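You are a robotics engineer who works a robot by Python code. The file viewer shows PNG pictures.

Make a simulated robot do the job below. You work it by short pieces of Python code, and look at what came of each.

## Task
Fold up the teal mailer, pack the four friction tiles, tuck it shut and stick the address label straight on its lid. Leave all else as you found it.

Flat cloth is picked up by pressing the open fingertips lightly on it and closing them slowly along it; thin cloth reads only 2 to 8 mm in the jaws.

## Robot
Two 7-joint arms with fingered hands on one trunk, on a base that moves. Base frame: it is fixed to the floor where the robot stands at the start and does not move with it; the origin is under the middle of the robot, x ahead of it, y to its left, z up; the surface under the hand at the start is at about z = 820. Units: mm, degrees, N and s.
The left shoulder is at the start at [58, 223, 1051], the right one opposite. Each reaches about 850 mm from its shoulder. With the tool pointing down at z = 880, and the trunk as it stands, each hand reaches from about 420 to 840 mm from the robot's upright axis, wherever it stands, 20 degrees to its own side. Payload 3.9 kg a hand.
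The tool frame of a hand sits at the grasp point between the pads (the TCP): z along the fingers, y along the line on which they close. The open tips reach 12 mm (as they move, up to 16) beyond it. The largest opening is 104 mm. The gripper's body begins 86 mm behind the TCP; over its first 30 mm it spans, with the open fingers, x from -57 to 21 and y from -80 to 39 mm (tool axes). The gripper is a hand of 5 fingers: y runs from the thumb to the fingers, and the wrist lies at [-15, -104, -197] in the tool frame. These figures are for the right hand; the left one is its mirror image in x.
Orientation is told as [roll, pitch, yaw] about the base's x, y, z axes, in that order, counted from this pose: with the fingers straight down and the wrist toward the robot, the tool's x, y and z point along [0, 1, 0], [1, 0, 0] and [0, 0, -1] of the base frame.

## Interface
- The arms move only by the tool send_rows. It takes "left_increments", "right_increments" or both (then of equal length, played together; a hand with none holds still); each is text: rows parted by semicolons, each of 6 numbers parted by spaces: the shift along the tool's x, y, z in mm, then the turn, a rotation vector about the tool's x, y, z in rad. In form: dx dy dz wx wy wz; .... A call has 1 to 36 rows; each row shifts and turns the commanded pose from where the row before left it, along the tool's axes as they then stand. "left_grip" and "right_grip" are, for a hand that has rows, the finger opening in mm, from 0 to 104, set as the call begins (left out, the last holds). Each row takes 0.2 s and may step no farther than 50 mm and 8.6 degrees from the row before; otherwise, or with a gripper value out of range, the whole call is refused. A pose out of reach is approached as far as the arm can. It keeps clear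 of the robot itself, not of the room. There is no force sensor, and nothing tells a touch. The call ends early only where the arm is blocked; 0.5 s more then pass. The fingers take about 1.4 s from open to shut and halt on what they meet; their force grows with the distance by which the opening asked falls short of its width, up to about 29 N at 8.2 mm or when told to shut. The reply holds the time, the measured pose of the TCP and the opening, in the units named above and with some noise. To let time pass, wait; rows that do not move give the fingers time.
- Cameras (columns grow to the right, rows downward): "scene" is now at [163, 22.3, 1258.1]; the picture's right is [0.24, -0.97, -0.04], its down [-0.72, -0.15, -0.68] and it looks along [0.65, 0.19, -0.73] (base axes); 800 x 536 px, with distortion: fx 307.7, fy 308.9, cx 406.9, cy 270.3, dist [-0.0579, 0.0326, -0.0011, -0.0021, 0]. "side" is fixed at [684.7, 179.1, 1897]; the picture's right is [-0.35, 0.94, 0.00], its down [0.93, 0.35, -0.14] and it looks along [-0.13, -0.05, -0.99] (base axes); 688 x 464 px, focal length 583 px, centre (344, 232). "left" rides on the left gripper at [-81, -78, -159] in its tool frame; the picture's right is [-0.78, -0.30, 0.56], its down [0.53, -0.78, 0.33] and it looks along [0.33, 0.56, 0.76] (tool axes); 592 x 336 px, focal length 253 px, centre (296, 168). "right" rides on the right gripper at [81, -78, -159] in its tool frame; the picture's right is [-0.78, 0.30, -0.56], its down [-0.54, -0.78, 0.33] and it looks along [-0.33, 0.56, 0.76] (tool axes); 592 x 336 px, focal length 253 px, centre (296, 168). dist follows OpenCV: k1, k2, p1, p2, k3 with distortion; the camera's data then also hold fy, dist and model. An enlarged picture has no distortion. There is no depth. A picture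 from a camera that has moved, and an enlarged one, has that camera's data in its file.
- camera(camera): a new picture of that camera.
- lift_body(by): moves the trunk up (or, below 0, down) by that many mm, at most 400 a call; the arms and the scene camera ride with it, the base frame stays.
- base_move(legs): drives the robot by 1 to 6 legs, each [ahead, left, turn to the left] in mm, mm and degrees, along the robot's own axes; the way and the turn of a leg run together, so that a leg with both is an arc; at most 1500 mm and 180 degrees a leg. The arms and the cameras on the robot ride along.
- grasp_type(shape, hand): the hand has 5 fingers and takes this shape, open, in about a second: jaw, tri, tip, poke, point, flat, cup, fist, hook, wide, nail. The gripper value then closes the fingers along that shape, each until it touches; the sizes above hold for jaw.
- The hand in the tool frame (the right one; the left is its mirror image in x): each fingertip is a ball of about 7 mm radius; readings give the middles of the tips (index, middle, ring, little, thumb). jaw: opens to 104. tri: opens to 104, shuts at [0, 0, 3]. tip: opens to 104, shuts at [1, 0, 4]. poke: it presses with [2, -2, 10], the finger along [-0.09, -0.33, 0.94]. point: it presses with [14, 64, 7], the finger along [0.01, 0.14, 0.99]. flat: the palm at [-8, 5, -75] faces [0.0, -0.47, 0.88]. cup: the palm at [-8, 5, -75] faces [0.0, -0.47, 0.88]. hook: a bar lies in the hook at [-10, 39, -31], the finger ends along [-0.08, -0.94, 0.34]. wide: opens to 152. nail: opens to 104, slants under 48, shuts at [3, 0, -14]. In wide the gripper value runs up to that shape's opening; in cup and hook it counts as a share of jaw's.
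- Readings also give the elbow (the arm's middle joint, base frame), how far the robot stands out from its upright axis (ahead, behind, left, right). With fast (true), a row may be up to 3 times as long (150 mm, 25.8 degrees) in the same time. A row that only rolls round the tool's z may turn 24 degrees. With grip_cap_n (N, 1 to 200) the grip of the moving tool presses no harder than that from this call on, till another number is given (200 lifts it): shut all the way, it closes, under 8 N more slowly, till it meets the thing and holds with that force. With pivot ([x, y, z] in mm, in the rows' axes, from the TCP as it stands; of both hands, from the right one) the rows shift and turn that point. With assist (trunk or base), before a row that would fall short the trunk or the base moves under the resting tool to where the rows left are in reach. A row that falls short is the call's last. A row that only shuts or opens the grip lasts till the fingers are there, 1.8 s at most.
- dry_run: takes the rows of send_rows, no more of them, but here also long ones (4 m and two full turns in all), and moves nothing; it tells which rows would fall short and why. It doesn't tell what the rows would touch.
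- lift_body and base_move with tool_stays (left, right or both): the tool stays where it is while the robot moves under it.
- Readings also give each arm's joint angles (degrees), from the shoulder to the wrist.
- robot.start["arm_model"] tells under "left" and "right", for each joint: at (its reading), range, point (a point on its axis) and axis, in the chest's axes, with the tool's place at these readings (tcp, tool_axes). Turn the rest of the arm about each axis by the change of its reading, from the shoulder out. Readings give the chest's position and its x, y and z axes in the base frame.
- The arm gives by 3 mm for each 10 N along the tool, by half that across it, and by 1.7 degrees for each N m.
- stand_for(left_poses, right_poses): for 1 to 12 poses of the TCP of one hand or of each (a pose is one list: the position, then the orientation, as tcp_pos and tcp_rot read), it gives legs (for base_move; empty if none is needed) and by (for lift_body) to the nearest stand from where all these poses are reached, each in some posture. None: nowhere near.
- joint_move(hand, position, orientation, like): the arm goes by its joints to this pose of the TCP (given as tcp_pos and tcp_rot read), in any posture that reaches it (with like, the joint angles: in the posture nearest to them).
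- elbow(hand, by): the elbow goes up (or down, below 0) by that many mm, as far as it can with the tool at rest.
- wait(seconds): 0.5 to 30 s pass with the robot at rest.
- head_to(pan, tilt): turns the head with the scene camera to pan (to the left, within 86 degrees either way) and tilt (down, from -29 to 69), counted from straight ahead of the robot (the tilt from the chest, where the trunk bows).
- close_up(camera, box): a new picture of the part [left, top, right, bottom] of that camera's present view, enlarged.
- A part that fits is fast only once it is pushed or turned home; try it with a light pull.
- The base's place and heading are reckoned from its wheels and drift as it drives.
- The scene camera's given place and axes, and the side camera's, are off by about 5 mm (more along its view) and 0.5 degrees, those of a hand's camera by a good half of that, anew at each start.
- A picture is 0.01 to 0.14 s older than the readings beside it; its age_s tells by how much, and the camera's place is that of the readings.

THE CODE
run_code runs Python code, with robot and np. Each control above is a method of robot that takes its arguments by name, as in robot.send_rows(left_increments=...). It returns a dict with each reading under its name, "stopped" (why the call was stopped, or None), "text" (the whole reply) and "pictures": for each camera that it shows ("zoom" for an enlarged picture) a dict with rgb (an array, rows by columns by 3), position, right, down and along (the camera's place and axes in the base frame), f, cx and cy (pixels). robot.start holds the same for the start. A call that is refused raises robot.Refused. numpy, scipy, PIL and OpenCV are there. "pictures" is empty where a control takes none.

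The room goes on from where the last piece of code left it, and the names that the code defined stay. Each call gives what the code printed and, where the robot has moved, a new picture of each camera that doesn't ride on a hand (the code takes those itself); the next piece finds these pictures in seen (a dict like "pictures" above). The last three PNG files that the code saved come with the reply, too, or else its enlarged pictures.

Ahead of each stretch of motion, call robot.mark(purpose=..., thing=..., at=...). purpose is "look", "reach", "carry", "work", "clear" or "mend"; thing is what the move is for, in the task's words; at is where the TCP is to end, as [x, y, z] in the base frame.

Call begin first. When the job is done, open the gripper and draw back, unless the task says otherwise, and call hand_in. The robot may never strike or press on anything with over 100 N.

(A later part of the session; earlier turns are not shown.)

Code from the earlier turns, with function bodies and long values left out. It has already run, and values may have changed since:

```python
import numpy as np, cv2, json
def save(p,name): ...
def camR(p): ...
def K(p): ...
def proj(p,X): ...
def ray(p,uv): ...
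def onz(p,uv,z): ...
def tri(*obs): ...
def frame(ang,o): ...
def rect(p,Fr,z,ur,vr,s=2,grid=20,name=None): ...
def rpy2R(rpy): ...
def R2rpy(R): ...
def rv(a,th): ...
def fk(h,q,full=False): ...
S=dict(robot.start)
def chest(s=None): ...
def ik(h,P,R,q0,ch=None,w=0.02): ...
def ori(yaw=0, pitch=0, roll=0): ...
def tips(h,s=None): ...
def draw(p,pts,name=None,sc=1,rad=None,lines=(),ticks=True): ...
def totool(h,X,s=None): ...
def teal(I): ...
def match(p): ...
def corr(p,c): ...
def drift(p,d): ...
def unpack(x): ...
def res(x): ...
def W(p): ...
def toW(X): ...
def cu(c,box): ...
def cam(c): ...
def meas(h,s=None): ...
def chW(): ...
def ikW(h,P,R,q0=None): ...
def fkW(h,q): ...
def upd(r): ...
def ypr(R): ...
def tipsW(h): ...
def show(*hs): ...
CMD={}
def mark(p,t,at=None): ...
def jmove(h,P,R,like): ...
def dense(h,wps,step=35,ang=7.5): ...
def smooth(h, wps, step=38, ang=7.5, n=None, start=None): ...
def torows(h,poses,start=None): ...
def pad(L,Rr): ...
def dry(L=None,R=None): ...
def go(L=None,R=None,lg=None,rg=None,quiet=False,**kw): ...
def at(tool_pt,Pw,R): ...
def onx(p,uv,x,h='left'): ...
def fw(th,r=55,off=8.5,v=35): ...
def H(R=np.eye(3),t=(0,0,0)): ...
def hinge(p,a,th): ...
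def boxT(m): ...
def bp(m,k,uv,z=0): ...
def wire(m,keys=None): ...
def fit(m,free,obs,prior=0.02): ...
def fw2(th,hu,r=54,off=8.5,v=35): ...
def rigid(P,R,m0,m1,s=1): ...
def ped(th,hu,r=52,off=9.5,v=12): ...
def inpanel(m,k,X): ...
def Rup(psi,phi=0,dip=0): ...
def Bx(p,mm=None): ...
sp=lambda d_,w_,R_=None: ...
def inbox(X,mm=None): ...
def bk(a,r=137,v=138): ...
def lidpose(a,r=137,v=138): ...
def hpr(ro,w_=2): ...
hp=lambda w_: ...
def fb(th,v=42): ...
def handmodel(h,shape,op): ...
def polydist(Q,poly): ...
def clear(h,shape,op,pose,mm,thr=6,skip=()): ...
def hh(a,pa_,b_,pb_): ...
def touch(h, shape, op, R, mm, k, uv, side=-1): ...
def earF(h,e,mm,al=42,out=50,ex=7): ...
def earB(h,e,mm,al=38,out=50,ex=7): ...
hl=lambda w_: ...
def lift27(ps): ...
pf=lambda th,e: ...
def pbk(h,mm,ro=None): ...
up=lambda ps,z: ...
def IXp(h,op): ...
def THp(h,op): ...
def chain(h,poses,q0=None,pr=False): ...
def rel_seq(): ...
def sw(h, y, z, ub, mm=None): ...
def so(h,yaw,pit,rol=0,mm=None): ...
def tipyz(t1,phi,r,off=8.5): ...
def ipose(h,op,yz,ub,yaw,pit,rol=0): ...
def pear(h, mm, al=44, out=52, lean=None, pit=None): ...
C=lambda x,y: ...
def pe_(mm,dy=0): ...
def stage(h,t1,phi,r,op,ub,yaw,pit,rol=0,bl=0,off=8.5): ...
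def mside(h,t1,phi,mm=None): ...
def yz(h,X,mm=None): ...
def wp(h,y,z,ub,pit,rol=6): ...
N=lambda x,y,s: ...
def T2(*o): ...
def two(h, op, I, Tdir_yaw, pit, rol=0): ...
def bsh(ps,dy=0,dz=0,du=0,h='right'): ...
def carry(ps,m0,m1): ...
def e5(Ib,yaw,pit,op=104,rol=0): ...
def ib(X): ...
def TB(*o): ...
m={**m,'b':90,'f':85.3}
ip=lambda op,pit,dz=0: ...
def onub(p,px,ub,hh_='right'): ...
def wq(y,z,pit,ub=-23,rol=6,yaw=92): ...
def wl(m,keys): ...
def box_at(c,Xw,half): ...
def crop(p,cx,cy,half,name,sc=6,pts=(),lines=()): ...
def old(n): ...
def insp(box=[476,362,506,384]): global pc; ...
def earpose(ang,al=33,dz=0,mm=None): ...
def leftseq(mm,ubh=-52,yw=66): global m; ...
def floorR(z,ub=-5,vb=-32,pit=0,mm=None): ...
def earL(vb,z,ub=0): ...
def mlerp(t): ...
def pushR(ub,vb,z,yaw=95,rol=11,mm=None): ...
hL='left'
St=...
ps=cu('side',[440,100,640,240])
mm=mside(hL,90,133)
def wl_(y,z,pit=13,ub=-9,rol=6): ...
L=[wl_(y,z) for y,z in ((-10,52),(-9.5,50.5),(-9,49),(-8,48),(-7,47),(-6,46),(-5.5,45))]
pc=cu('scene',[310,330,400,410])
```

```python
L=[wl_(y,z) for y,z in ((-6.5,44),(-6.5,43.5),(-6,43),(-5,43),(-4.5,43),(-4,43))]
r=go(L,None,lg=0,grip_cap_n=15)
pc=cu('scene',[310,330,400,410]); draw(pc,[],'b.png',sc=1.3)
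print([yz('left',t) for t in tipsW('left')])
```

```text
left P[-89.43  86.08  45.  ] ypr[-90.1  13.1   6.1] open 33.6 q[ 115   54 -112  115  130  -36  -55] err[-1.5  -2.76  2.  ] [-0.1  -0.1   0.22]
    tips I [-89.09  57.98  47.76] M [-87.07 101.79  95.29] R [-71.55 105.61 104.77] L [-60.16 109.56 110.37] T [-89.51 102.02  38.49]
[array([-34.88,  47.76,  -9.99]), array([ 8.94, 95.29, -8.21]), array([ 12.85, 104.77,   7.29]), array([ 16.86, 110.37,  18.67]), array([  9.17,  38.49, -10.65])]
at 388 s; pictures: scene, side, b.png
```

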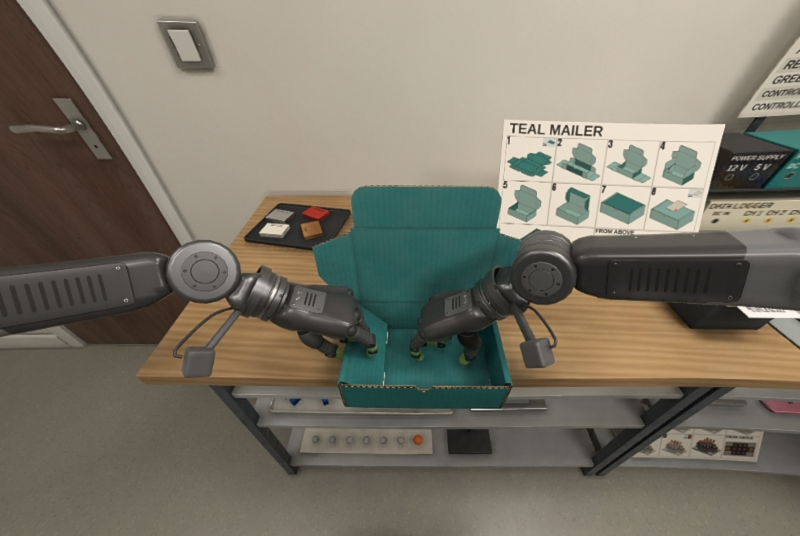

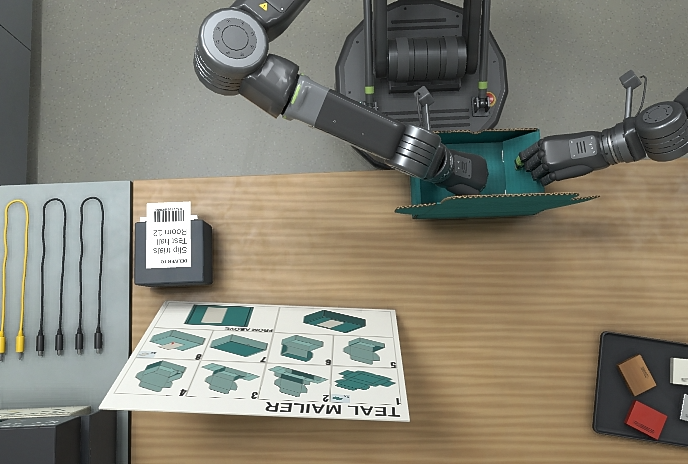

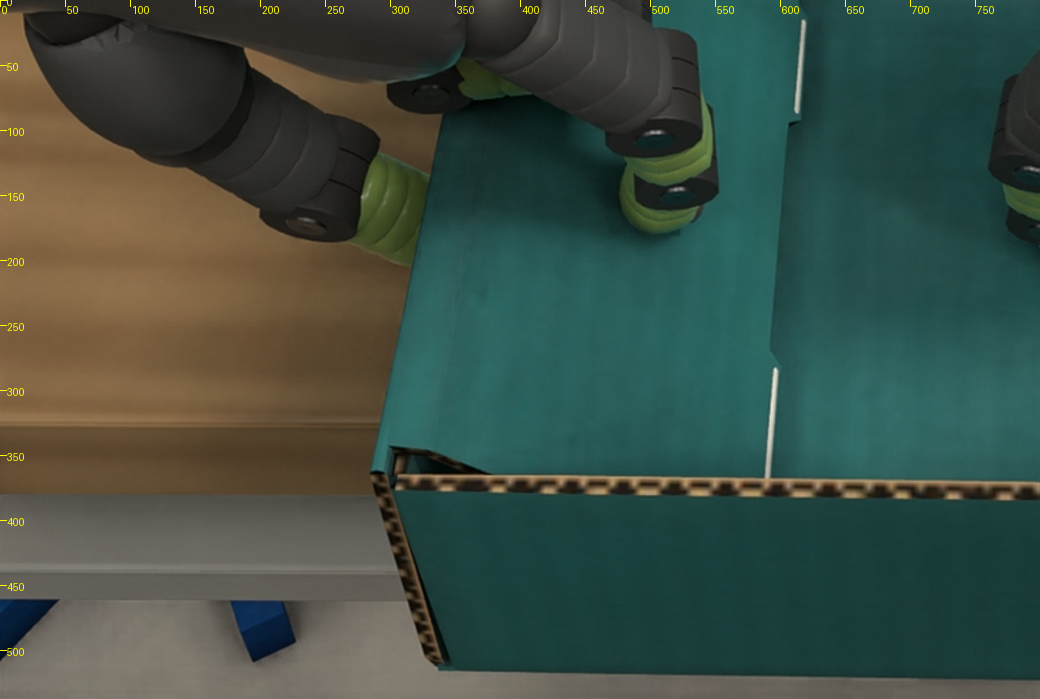

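```python
pr=cam('right'); pl=cam('left')
mm=mside(hL,90,138)
x,y=proj(pr,W(sw(hL,-25,35,0)))[0]; pr2=cu('right',[x-75,y-50,x+75,y+50]); draw(pr2,[],'a.png',sc=1.6)
pl2=cu('left',[230,100,400,240]); draw(pl2,[],'b.png',sc=1.6)
pc=cu('scene',[330,372,366,396]); draw(pc,[],'c.png')
```

```text
at 388 s; pictures: a.png, b.png, c.png
```

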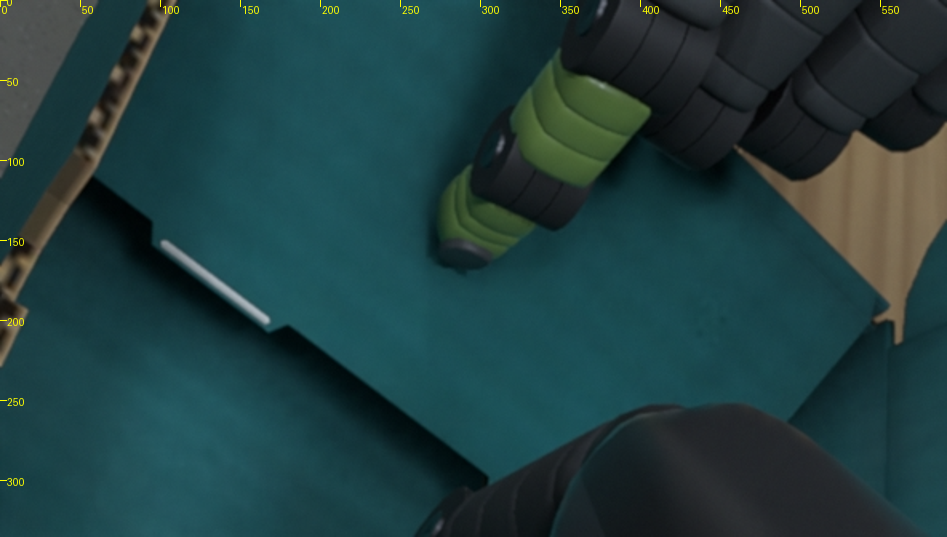

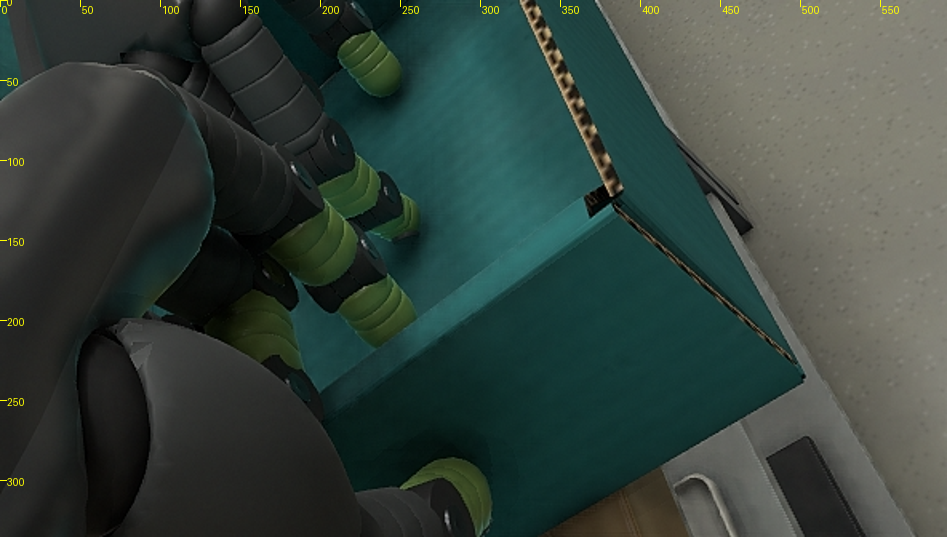

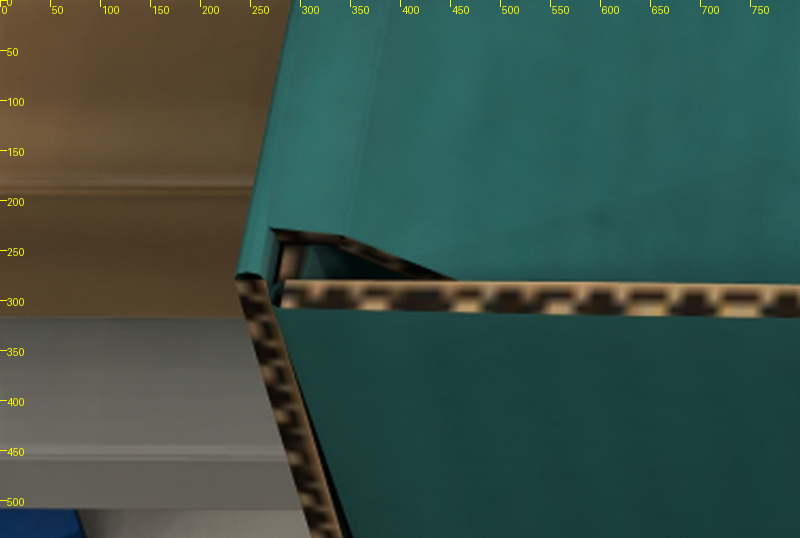

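```python
L=[wl_(y,z,p) for y,z,p in ((-6,43,9),(-7,43,5),(-7,44,3),(-6,45.5,3),(-5,46.5,4),(-5,46.5,5))]
r=go(L,None,lg=0,grip_cap_n=24)
pc=cu('scene',[310,330,400,410]); draw(pc,[],'b.png',sc=1.3)
print([yz('left',t) for t in tipsW('left')])
```

```text
left P[-90.3   86.34  49.1 ] ypr[-90.2   4.7   5.7] open 29.1 q[ 122   49 -117  114  124  -38  -46] err[-2.36 -1.51  2.6 ] [0.3  0.3  0.07]
    tips I [-89.72  61.12  47.51] M [-86.74  94.11  99.84] R [-71.36  97.08 109.8 ] L [-59.81  99.52 116.8 ] T [-89.91 101.49  45.47]
[array([-31.73,  47.51, -10.64]), array([ 1.27, 99.84, -7.83]), array([  4.32, 109.8 ,   7.52]), array([  6.83, 116.8 ,  19.06]), array([  8.63,  45.47, -11.04])]
at 390 s; pictures: scene, side, b.png
```

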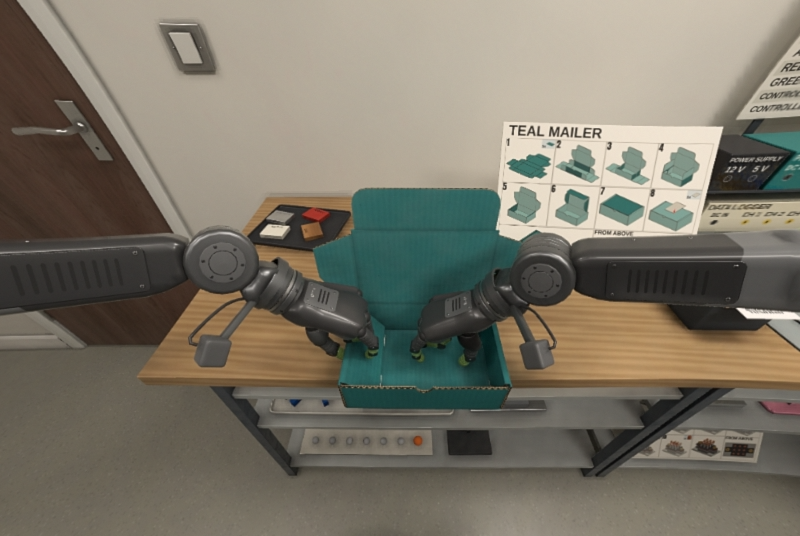

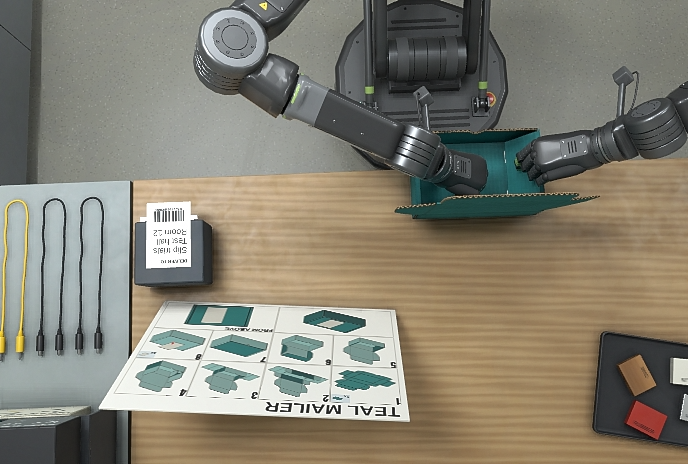

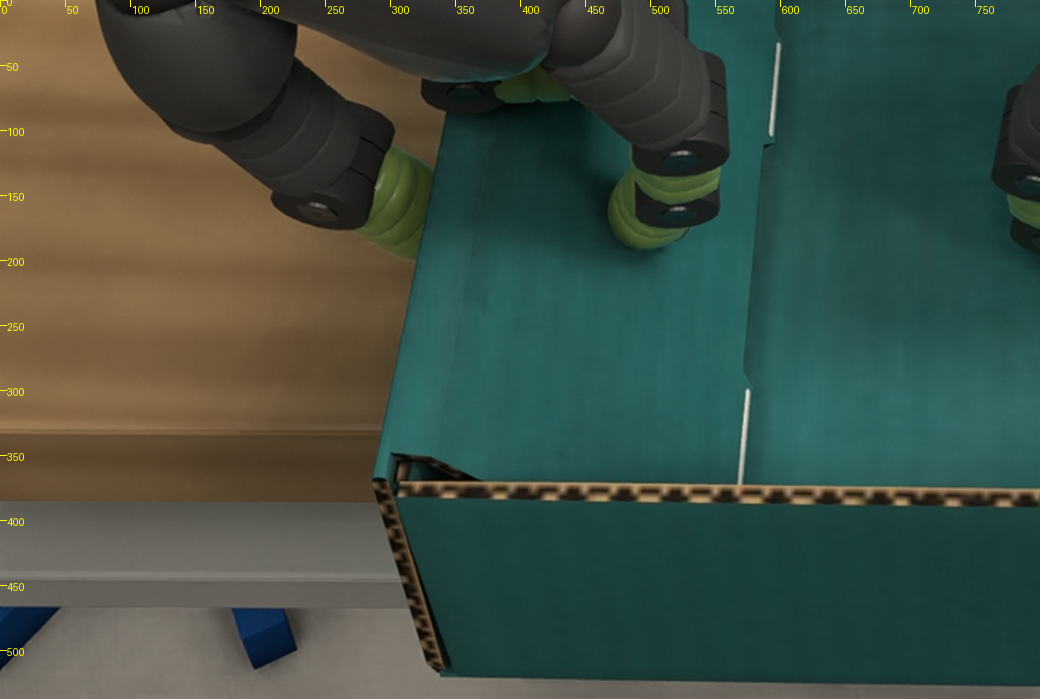

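```python
L=[wl_(y,z,p) for y,z,p in ((-7.5,47,6),(-9,47.5,7),(-9,47.5,7))]
r=go(L,None,lg=34,grip_cap_n=20,quiet=True); print([yz('left',t).round() for t in tipsW('left')],S['left_opening'] if 'left_opening' in S else '')
L=[wl_(y,z,p) for y,z,p in ((-8.5,47,7),(-7.5,46,8),(-6,45.5,9),(-5,45.5,11),(-4.5,45.5,12),(-4.5,45.5,13))]
r=go(L,None,lg=0,grip_cap_n=20)
pc=cu('scene',[310,330,400,410]); draw(pc,[],'b.png',sc=1.3)
print([yz('left',t) for t in tipsW('left')]); print(r['text'])
```

```text
[array([-35.,  47., -10.]), array([ 1., 99., -7.]), array([  5., 109.,   8.]), array([  7., 116.,  18.]), array([  9.,  44., -10.])] 33.4
left P[-89.99  90.44  47.2 ] ypr[-90.   13.1   5.8] open 20.4 q[ 114   54 -111  114  129  -36  -55] err[-2.05  2.09  1.7 ] [-0.1   0.2   0.25]
    tips I [-91.13  73.48  48.45] M [-87.65 106.7  102.07] R [-72.34 110.43 111.06] L [-60.58 112.65 116.62] T [-90.09  99.    44.27]
[array([-19.38,  48.45, -12.11]), array([ 13.85, 102.07,  -8.81]), array([ 17.67, 111.06,   6.48]), array([ 19.95, 116.62,  18.23]), array([  6.14,  44.27, -11.21])]
clock: 393.3
left_tcp_pos: [309.1, 421.7, 867.5]
left_tcp_rot: [5.8, -13.1, -67.2]
left_opening: 20.4
left_shape: tip
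left_fingertips: [[-1.4, 16.8, 2.5], [8.1, -3.4, -56.6], [24.3, -5.0, -64.6], [36.6, -5.9, -69.3], [-0.2, -9.0, 0.9]]
left_joint angles: [114.5, 54.4, -111.4, 114.4, 129.4, -36.3, -54.7]
left_elbow: [-9.1, 705.1, 1098.0]
right_tcp_pos: [376.2, 298.5, 834.4]
right_tcp_rot: [-3.2, -0.1, 107.6]
right_opening: 56.4
right_shape: tip
right_fingertips: [[0.6, 34.7, 3.3], [-9.2, -4.4, -46.8], [-25.6, -7.2, -55.0], [-35.8, -8.1, -61.5], [0.8, -36.2, 3.2]]
right_joint angles: [116.4, 38.6, -114.9, 110.4, 110.5, -36.4, -25.4]
right_elbow: [397.6, -91.6, 1124.5]
left joints allow a turn about the tool's z of: [160.0, -20.0]
trunk travel left (down, up): [-175.0, 216.0]
robot x, y, heading: [-57.3, 164.8, 23.5]
stands out: [511.0, 423.0, 554.0, 486.0]
chest position: [-39.1, 173.1, 1057.7]
chest axes: [[0.906, 0.3895, -0.1658], [-0.3952, 0.9186, -0.0013], [0.1518, 0.0667, 0.9862]]
head pan, tilt: [0.1, 32.0]
at 393 s; pictures: scene, side, b.png
```

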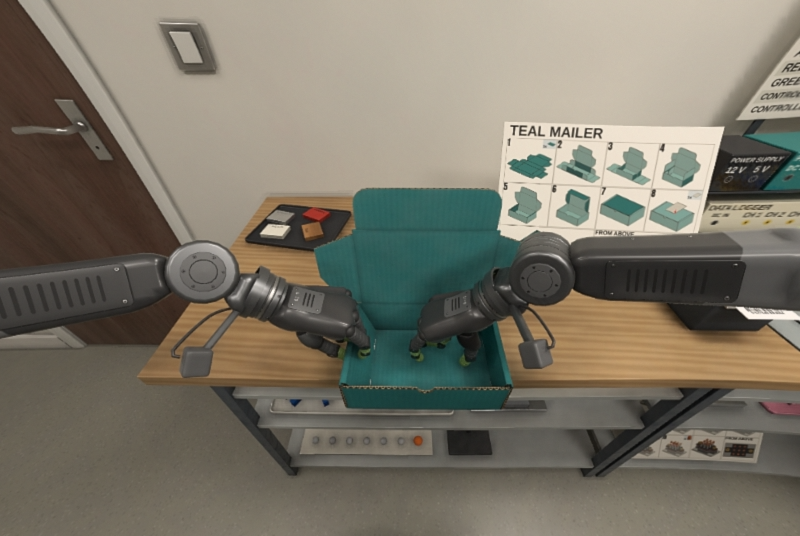

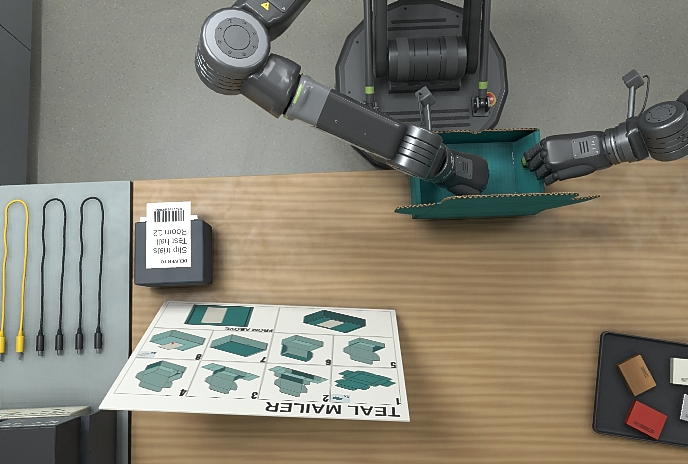

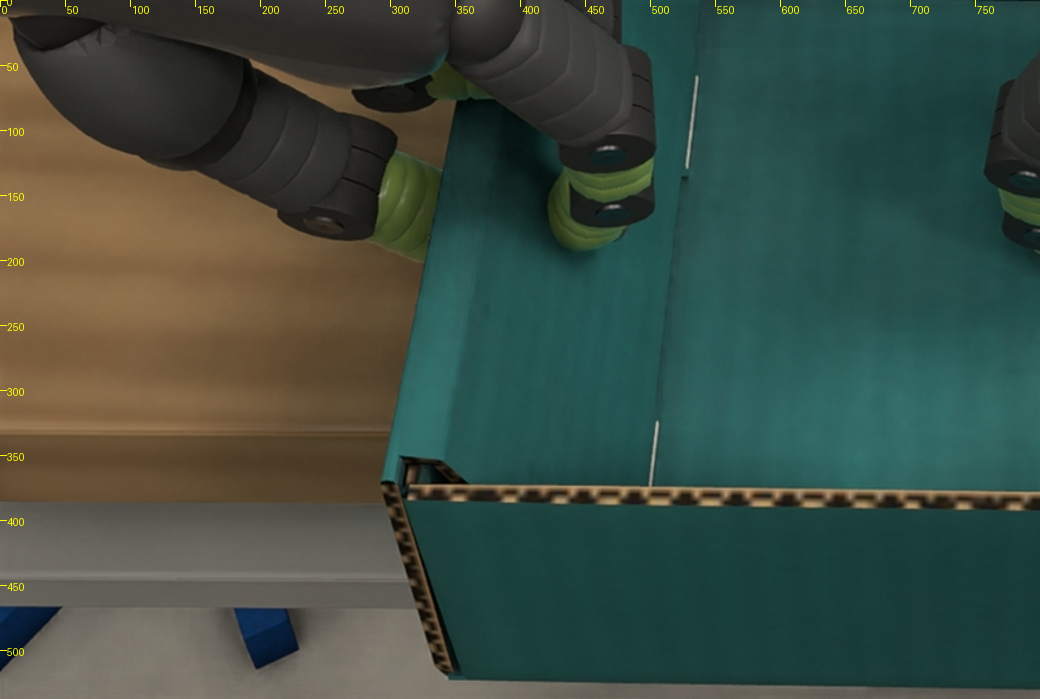

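```python
TH=np.array([-0.2,-9.0,0.9])
Pt=sw('left',5.0,42.6,-9)
def rock(pit,dy=0,dz=0): return at(TH,sw('left',4.5+dy,42.6+dz,-9),so('left',90,pit,6))
print(yz('left',rock(13)[0]),yz('left',CMD['left'][0]))
L=[rock(p,dy,dz) for p,dy,dz in ((16,0,0.3),(19,0.3,0.6),(22,0.6,1),(24,1,1),(24,1,1),(24,1,1))]
print(dry(L))
r=go(L,None,lg=0,grip_cap_n=27)
pc=cu('scene',[310,330,400,410]); draw(pc,[],'b.png',sc=1.3)
print([yz('left',t) for t in tipsW('left')])
```

```text
[-4.06 45.52 -8.9 ] [-4.5 45.5 -9. ]
every row is in reach
left fingertips at the last pose, as now bent (base frame): [[315.0, 407.0, 874.0], [301.0, 447.0, 920.0], [314.0, 458.0, 929.0], [323.0, 466.0, 934.0], [306.0, 430.0, 865.0]]
left P[-90.52  90.45  48.5 ] ypr[-90.1  23.3   6. ] open 17.5 q[ 106   60 -105  114  141  -35  -69] err[-2.71 -0.05  0.4 ] [ 0.7 -0.   0.2]
    tips I [-91.86  72.58  51.01] M [-89.03 115.11 101.98] R [-71.17 121.04 108.24] L [-61.68 124.2  114.86] T [-91.25  96.88  44.99]
[array([-20.28,  51.01, -12.85]), array([ 22.26, 101.98, -10.23]), array([ 28.28, 108.24,   7.6 ]), array([ 31.49, 114.86,  17.07]), array([  4.02,  44.99, -12.36])]
at 396 s; pictures: scene, side, b.png
```

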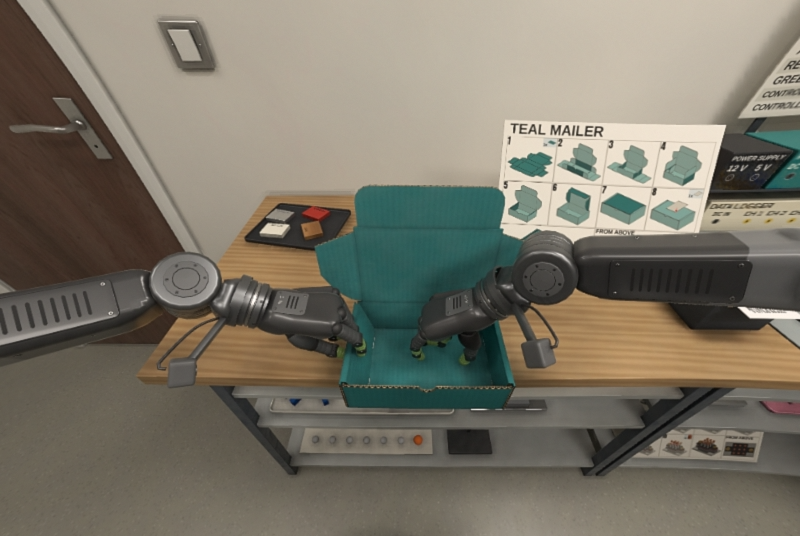

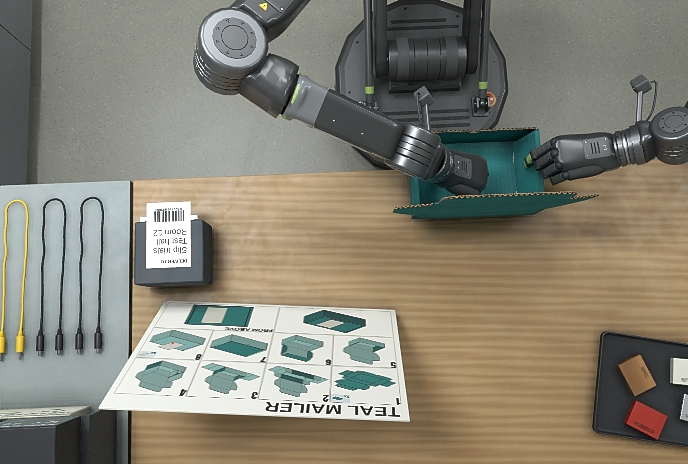

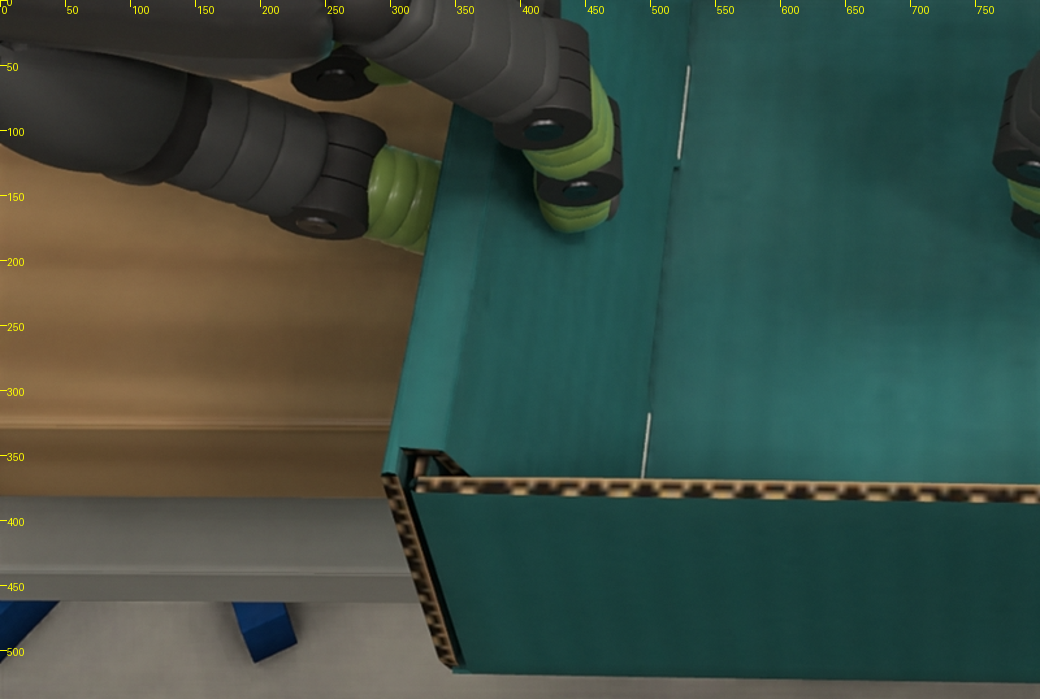

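```python
def wj(y,z,pit=3,ub=-14,rol=3): return (sw('left',y,z,ub),so('left',90,pit,rol))
L=[wl_(-4,48,23),wl_(-6,48,21),wl_(-9,49,18),wl_(-10,58,14),wj(-9,74,9,-11,5),wj(-7,88,5,-13,4),wj(-6,94)]
print(dry(L))
mark('mend','mailer left side wall',L[-1][0])
r=go(L,None,lg=48,grip_cap_n=29,quiet=True)
r=upd(robot.grasp_type(shape='jaw',hand='left')); show('left')
ps=cu('side',[440,100,640,240]); pc=cu('scene',[290,310,420,420])
mm=mside(hL,90,115)
draw(ps,[],'a.png',sc=1.3,lines=wire(mm,['base','l1','l3'])); draw(pc,[],'b.png',sc=1.3,lines=wire(mm,['f','b','l3','l1']))
```

```text
every row is in reach
left fingertips at the last pose, as now bent (base frame): [[311.0, 401.0, 913.0], [308.0, 424.0, 975.0], [324.0, 432.0, 982.0], [333.0, 438.0, 988.0], [302.0, 424.0, 915.0]]
left P[-94.27  86.7   95.2 ] ypr[-90.    3.    3.2] open 94.7 q[ 128   48 -114  113  130  -47  -43] err[-1.32 -0.17  1.2 ] [-0.   -0.2   0.31]
    tips I [-100.39   28.31   95.01] M [-82.97  33.61  94.8 ] R [-66.12  32.47  97.91] L [-52.08  40.79 115.21] T [-94.06 145.82  90.21]
at 400 s; pictures: scene, side, a.png, b.png
```

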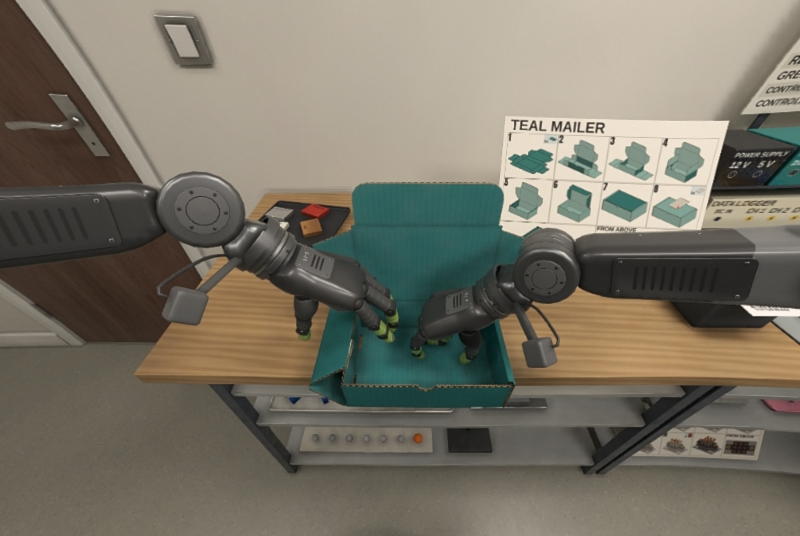

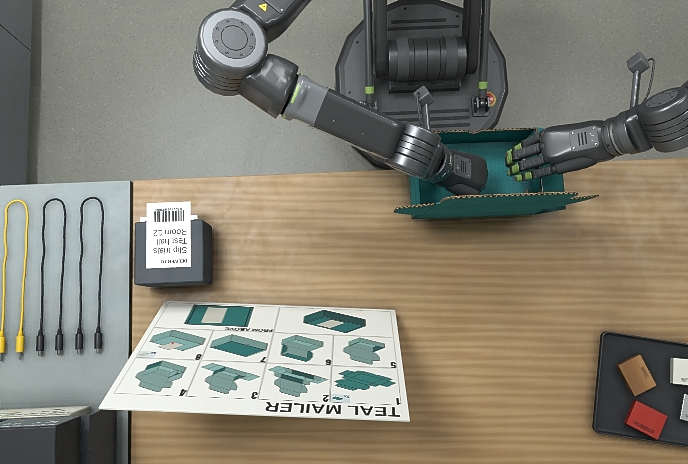

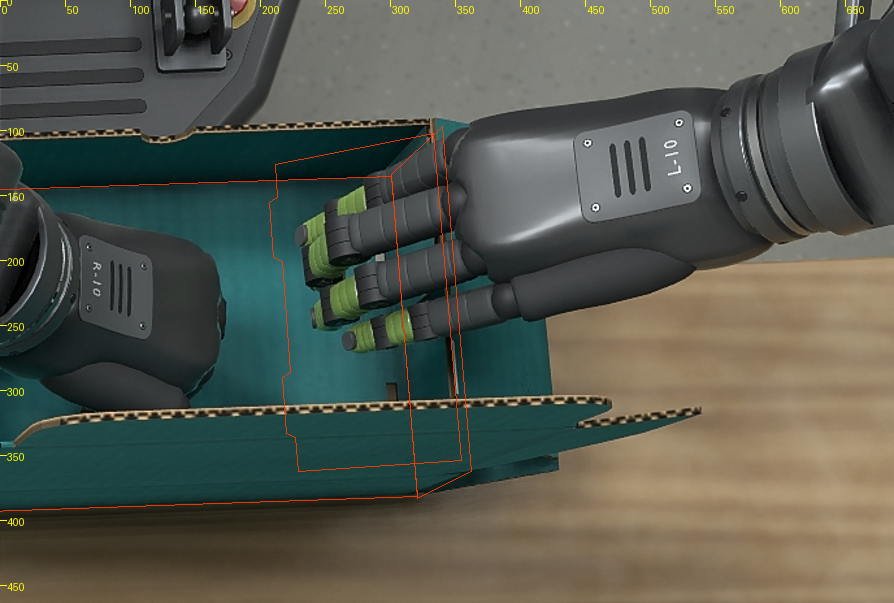

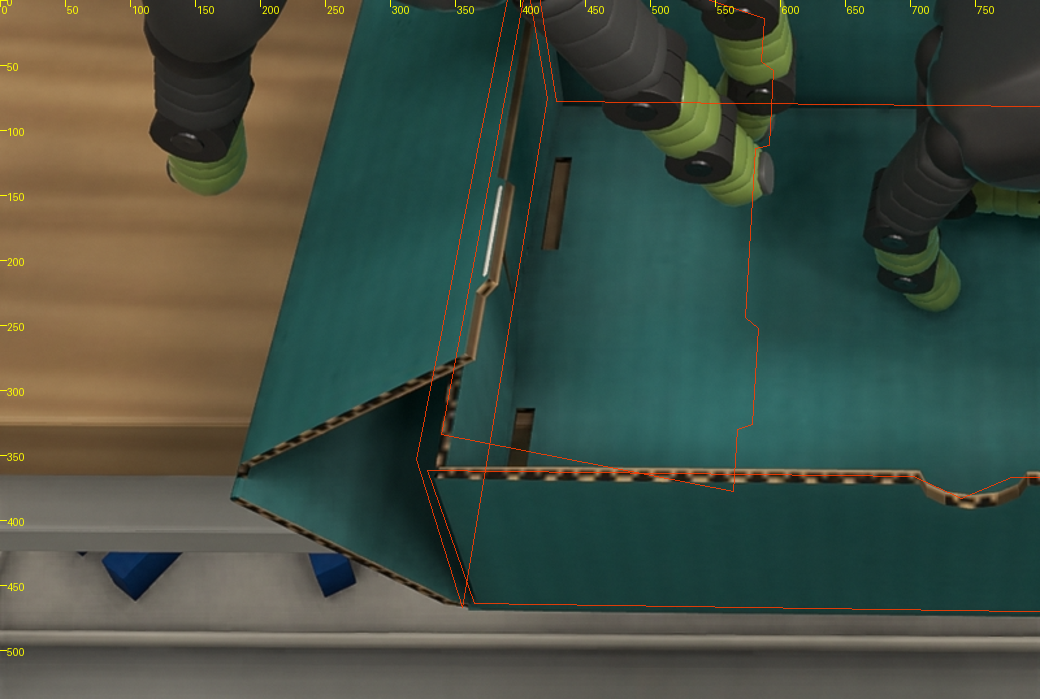

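```python
a=1.3
obs=[(pc,'l1',(-73,180.5),np.array([232,497])/a),(pc,'l3',(-69,186.5),np.array([241,470])/a),(pc,'l3',(-66.5,251.5),np.array([472,357])/a),(pc,'l1',(-73,112.5),np.array([466,607])/a),(pc,'f',(-139,110),np.array([438,473])/a),
(ps,'l1',(73,180.5),np.array([558,467])/a),(ps,'f',(-139,110),np.array([432,123])/a),(ps,'l3',(-66.5,251.5),np.array([434,118])/a),(ps,'base',(-52,106.5),np.array([378,200])/a)]
obs=obs[:-1]
mL=fit({**m,'l1':45,'l2':50,'l3':40},['v','l1','l2','l3'],obs); m['v']=mL['v']
draw(ps,[],'a.png',sc=1.3,lines=wire(mL,['base','l1','l3'])); draw(pc,[],'b.png',sc=1.3,lines=wire(mL,['f','b','l3','l1']))
def thp(y,z,pit,op,ub=-14,rol=4): return at(THp('left',op),sw('left',y,z,ub),so('left',90,pit,rol))
T1=[(66,78,10,104,45),(72,60,18,104,45),(72,45,25,104,45),(64,40,31,104,45),(51,48,31,104,55),(38,55,31,104,65),(26,58,31,90,75),(16,57,30,75,84),(10,55,28,60,90)]
for y,z,p,op,t1 in T1:
    mm={**mL,'l1':max(t1,mL['l1'])}; P_=thp(y,z,p,op); print(y,z,yz('left',P_[0]).round(),yz('left',P_[0]+P_[1]@IXp('left',op)).round(),clear('left','jaw',op,P_,mm,thr=10))
print([yz('left',t).round() for t in tipsW('right')])
```

```text
{'v': -21.2, 'l1': 50.9, 'l2': 63.1, 'l3': 30.1} res [0.79 1.6  0.8  0.78 0.83 3.05 0.33 1.32]
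66 78 [  8.  90. -14.] [-50.  98. -15.] 
72 60 [ 16.  80. -14.] [-40.  96. -15.] l3:I9(z-17)
72 45 [ 19.  72. -14.] [-35.  94. -15.] l3:I2(z-17)
64 40 [ 14.  72. -14.] [-37. 100. -15.] l3:I6(z-17)
51 48 [  1.  80. -14.] [-50. 108. -15.] l1:T3(z-7) l2:T3(z-7) l3:T6(z-12)
38 55 [-12.  87. -14.] [-63. 115. -15.] l1:T1 l2:T1 l3:T4(z-7)
26 58 [-18.  87. -14.] [-63. 111. -15.] l1:T0(z-4) l2:T0(z-4) l3:T6(z-10)
16 57 [-22.  82. -14.] [-61. 101. -15.] efl:T9 l1:T1 l2:T3(z-4) l3:T8(z-10)
10 55 [-22.  75. -14.] [-56.  89. -15.] efl:T3 l1:T1 l2:T5(z-10)
[array([-108.,   12.,    7.]), array([-146.,   62.,   10.]), array([-150.,   71.,   26.]), array([-152.,   78.,   35.]), array([-176.,   11.,    1.])]
at 400 s; pictures: a.png, b.png
```

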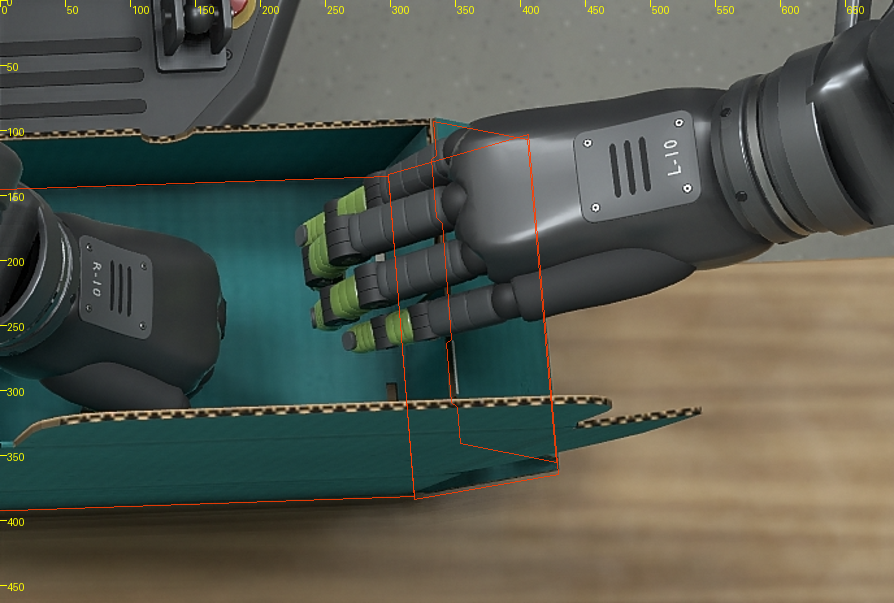

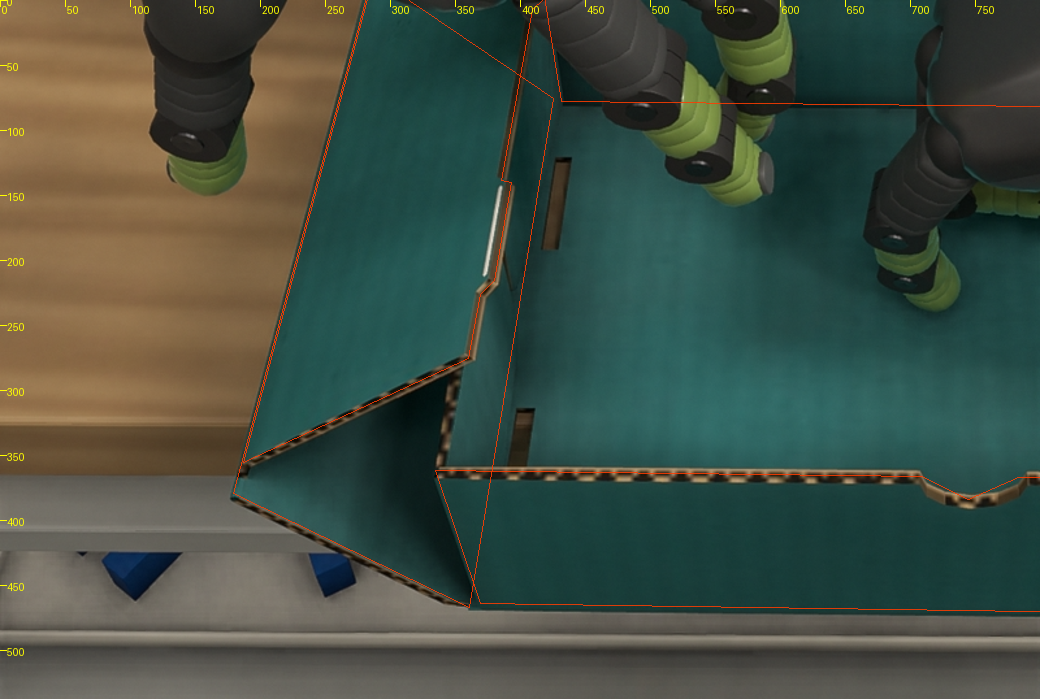

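```python
A=[thp(y,z,p,104) for y,z,p in ((62,80,9),(68,63,16),(67,50,23),(59,46,28),(48,51,30),(37,56,30),(27,58,30))]
B=[thp(y,z,p,op) for y,z,p,op in ((18,57,29,88),(12,56,27,72),(9.5,55,24,58),(9,54,19,56))]
for P_ in A[:4]: print(clear('left','jaw',104,P_,mL,thr=10))
print(dry(A+B))
mark('work','mailer left side wall',B[-1][0])
r=go(A,None,quiet=True)
r=go(B,None,lg=56,grip_cap_n=29)
pc=cu('scene',[290,310,420,420]); mm=mside(hL,90,105); draw(pc,[],'b.png',sc=1.3,lines=wire(mm,['f','b','l3','l1']))
print([yz('left',t).round() for t in tipsW('left')])
```

```text
l3:I8(z-21)
l1:T7(z-7) l2:T7(z-7) l3:T9(z-12)
every row is in reach
left fingertips at the last pose, as now bent (base frame): [[329.0, 346.0, 905.0], [345.0, 351.0, 906.0], [360.0, 358.0, 911.0], [369.0, 372.0, 929.0], [292.0, 450.0, 869.0]]
left P[-94.83  69.37  69.2 ] ypr[-90.1  18.4   3.9] open 78.2 q[ 110   55 -104  114  132  -38  -54] err[-1.62  1.98  1.25] [0.6  0.09 0.17]
    tips I [-100.33   33.17   76.95] M [-83.85  31.6   79.91] R [-66.6   32.48  82.64] L [-54.11  37.31  95.66] T [-94.21 108.72  50.65]
[array([-58.,  77., -21.]), array([-60.,  80.,  -5.]), array([-59.,  83.,  13.]), array([-54.,  96.,  25.]), array([ 17.,  51., -15.])]
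at 405 s; pictures: scene, side, b.png
```

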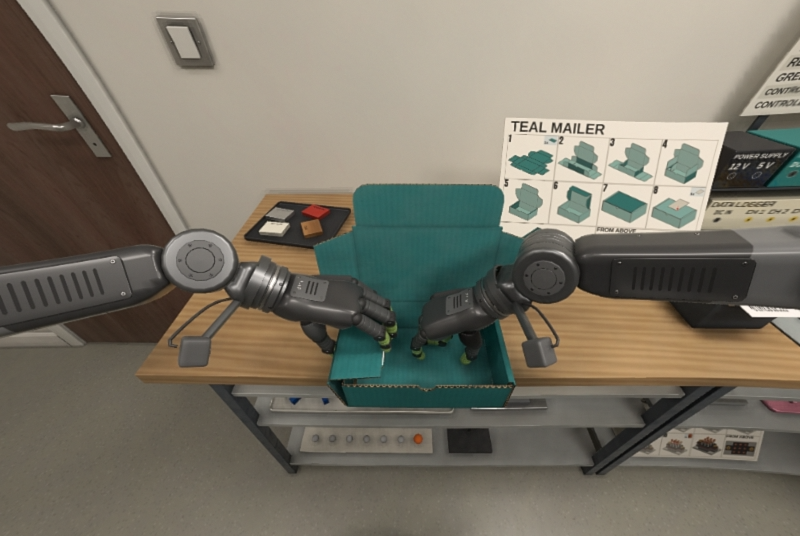

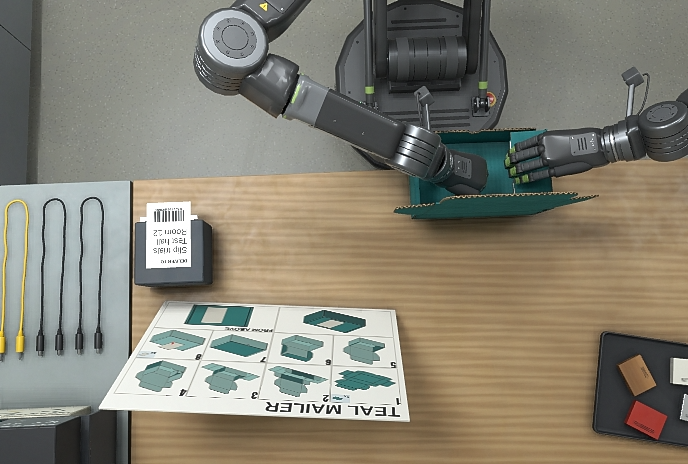

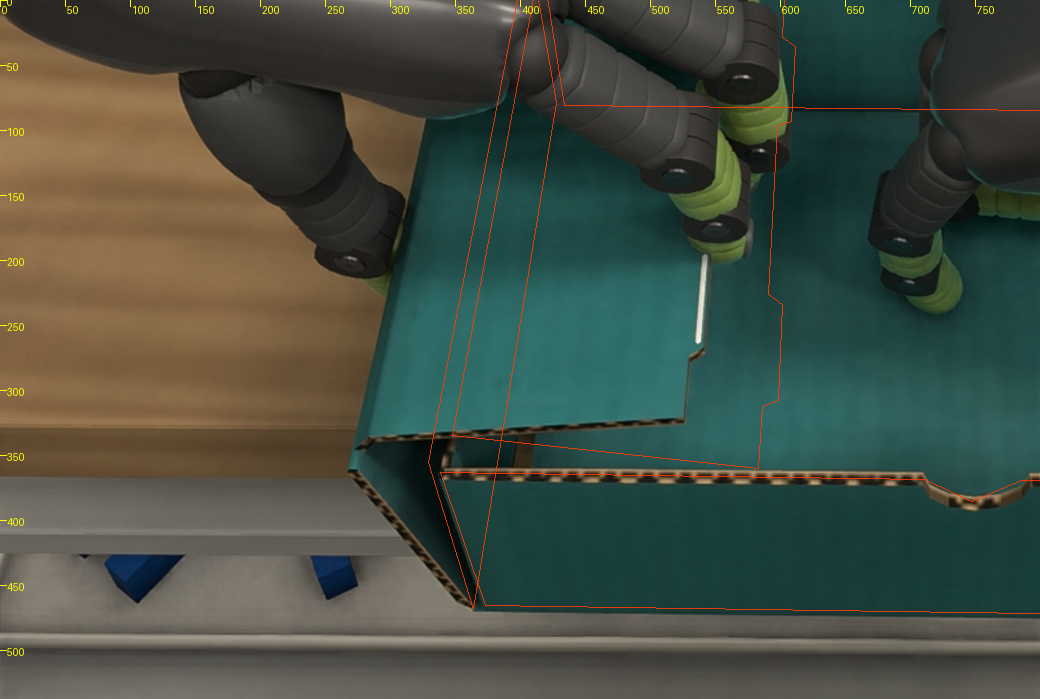

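```python
A=[thp(y,z,p,84) for y,z,p in ((19,52,20),(19,53,25),(17,55,30),(12,56,32),(8.5,56,32))]
B=[thp(y,z,p,op) for y,z,p,op in ((8.5,56,32,72),(8.5,56,31,60),(8.5,56,28,56),(8.5,55,22,56),(9,53,15,56))]
print(dry(A+B))
mark('mend','mailer left side wall',B[-1][0])
r=go(A,None,lg=86,quiet=True); print([yz('left',t).round() for t in tipsW('left')])
r=go(B,None,lg=56,grip_cap_n=29)
pc=cu('scene',[290,310,420,420]); mm=mside(hL,90,105); draw(pc,[],'b.png',sc=1.3,lines=wire(mm,['f','b','l3','l1']))
print([yz('left',t).round() for t in tipsW('left')])
```

```text
every row is in reach
left fingertips at the last pose, as now bent (base frame): [[322.0, 364.0, 891.0], [338.0, 369.0, 894.0], [351.0, 377.0, 898.0], [364.0, 384.0, 911.0], [298.0, 437.0, 871.0]]
[array([-76., 108., -20.]), array([-74., 110.,  -4.]), array([-71., 115.,  14.]), array([-64., 130.,  27.]), array([ 22.,  53., -15.])]
left P[-95.01  70.75  64.9 ] ypr[-90.2  14.1   4.1] open 63.7 q[ 110   53 -102  114  126  -40  -48] err[-1.8   4.25  0.28] [ 0.9  -0.1   0.13]
    tips I [-100.17   44.46   69.38] M [-84.25  49.56  70.19] R [-68.67  42.87  73.73] L [-53.64  35.9   89.71] T [-96.52 110.58  49.81]
[array([-47.,  69., -21.]), array([-42.,  70.,  -5.]), array([-48.,  74.,  10.]), array([-55.,  90.,  26.]), array([ 19.,  50., -18.])]
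at 409 s; pictures: scene, side, b.png
```

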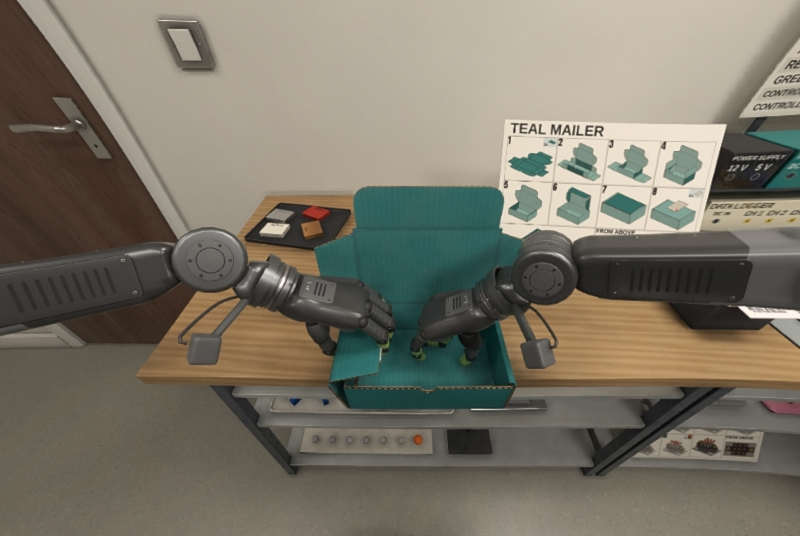

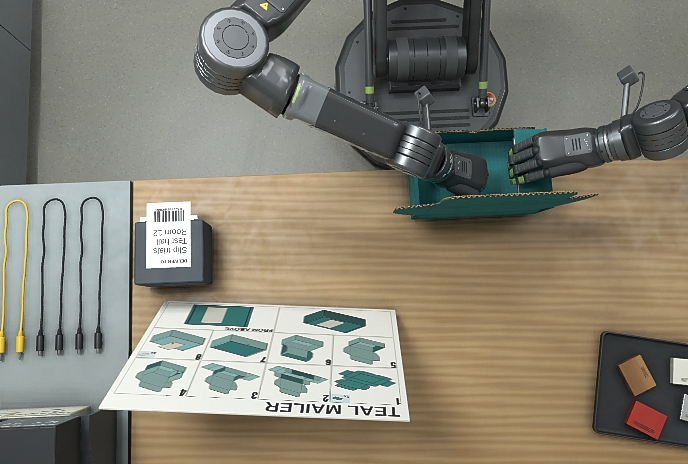

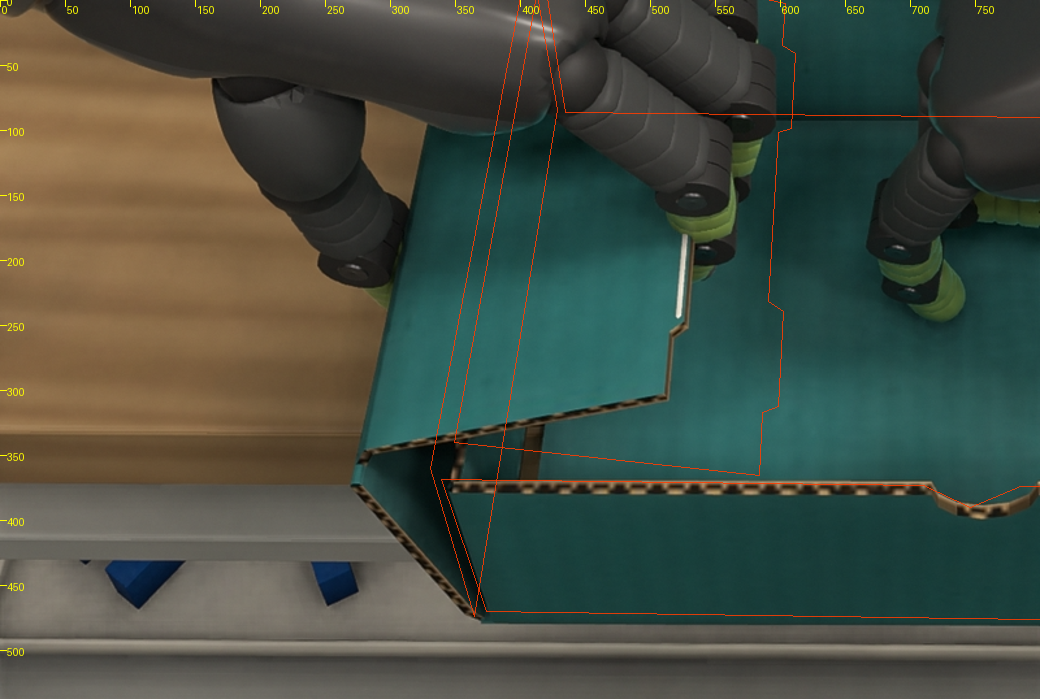

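```python
pr=cam('right'); x,y=proj(pr,W(sw(hL,0,45,20)))[0]; pr2=cu('right',[x-75,y-50,x+75,y+50]); draw(pr2,[],'a.png',sc=1.6)
ps=cu('side',[515,170,590,225]); draw(ps,[],'b.png',sc=1.3)
pl=cam('left'); draw(pl,[],'c.png',sc=1.6)
```

```text
at 409 s; pictures: a.png, b.png, c.png
```

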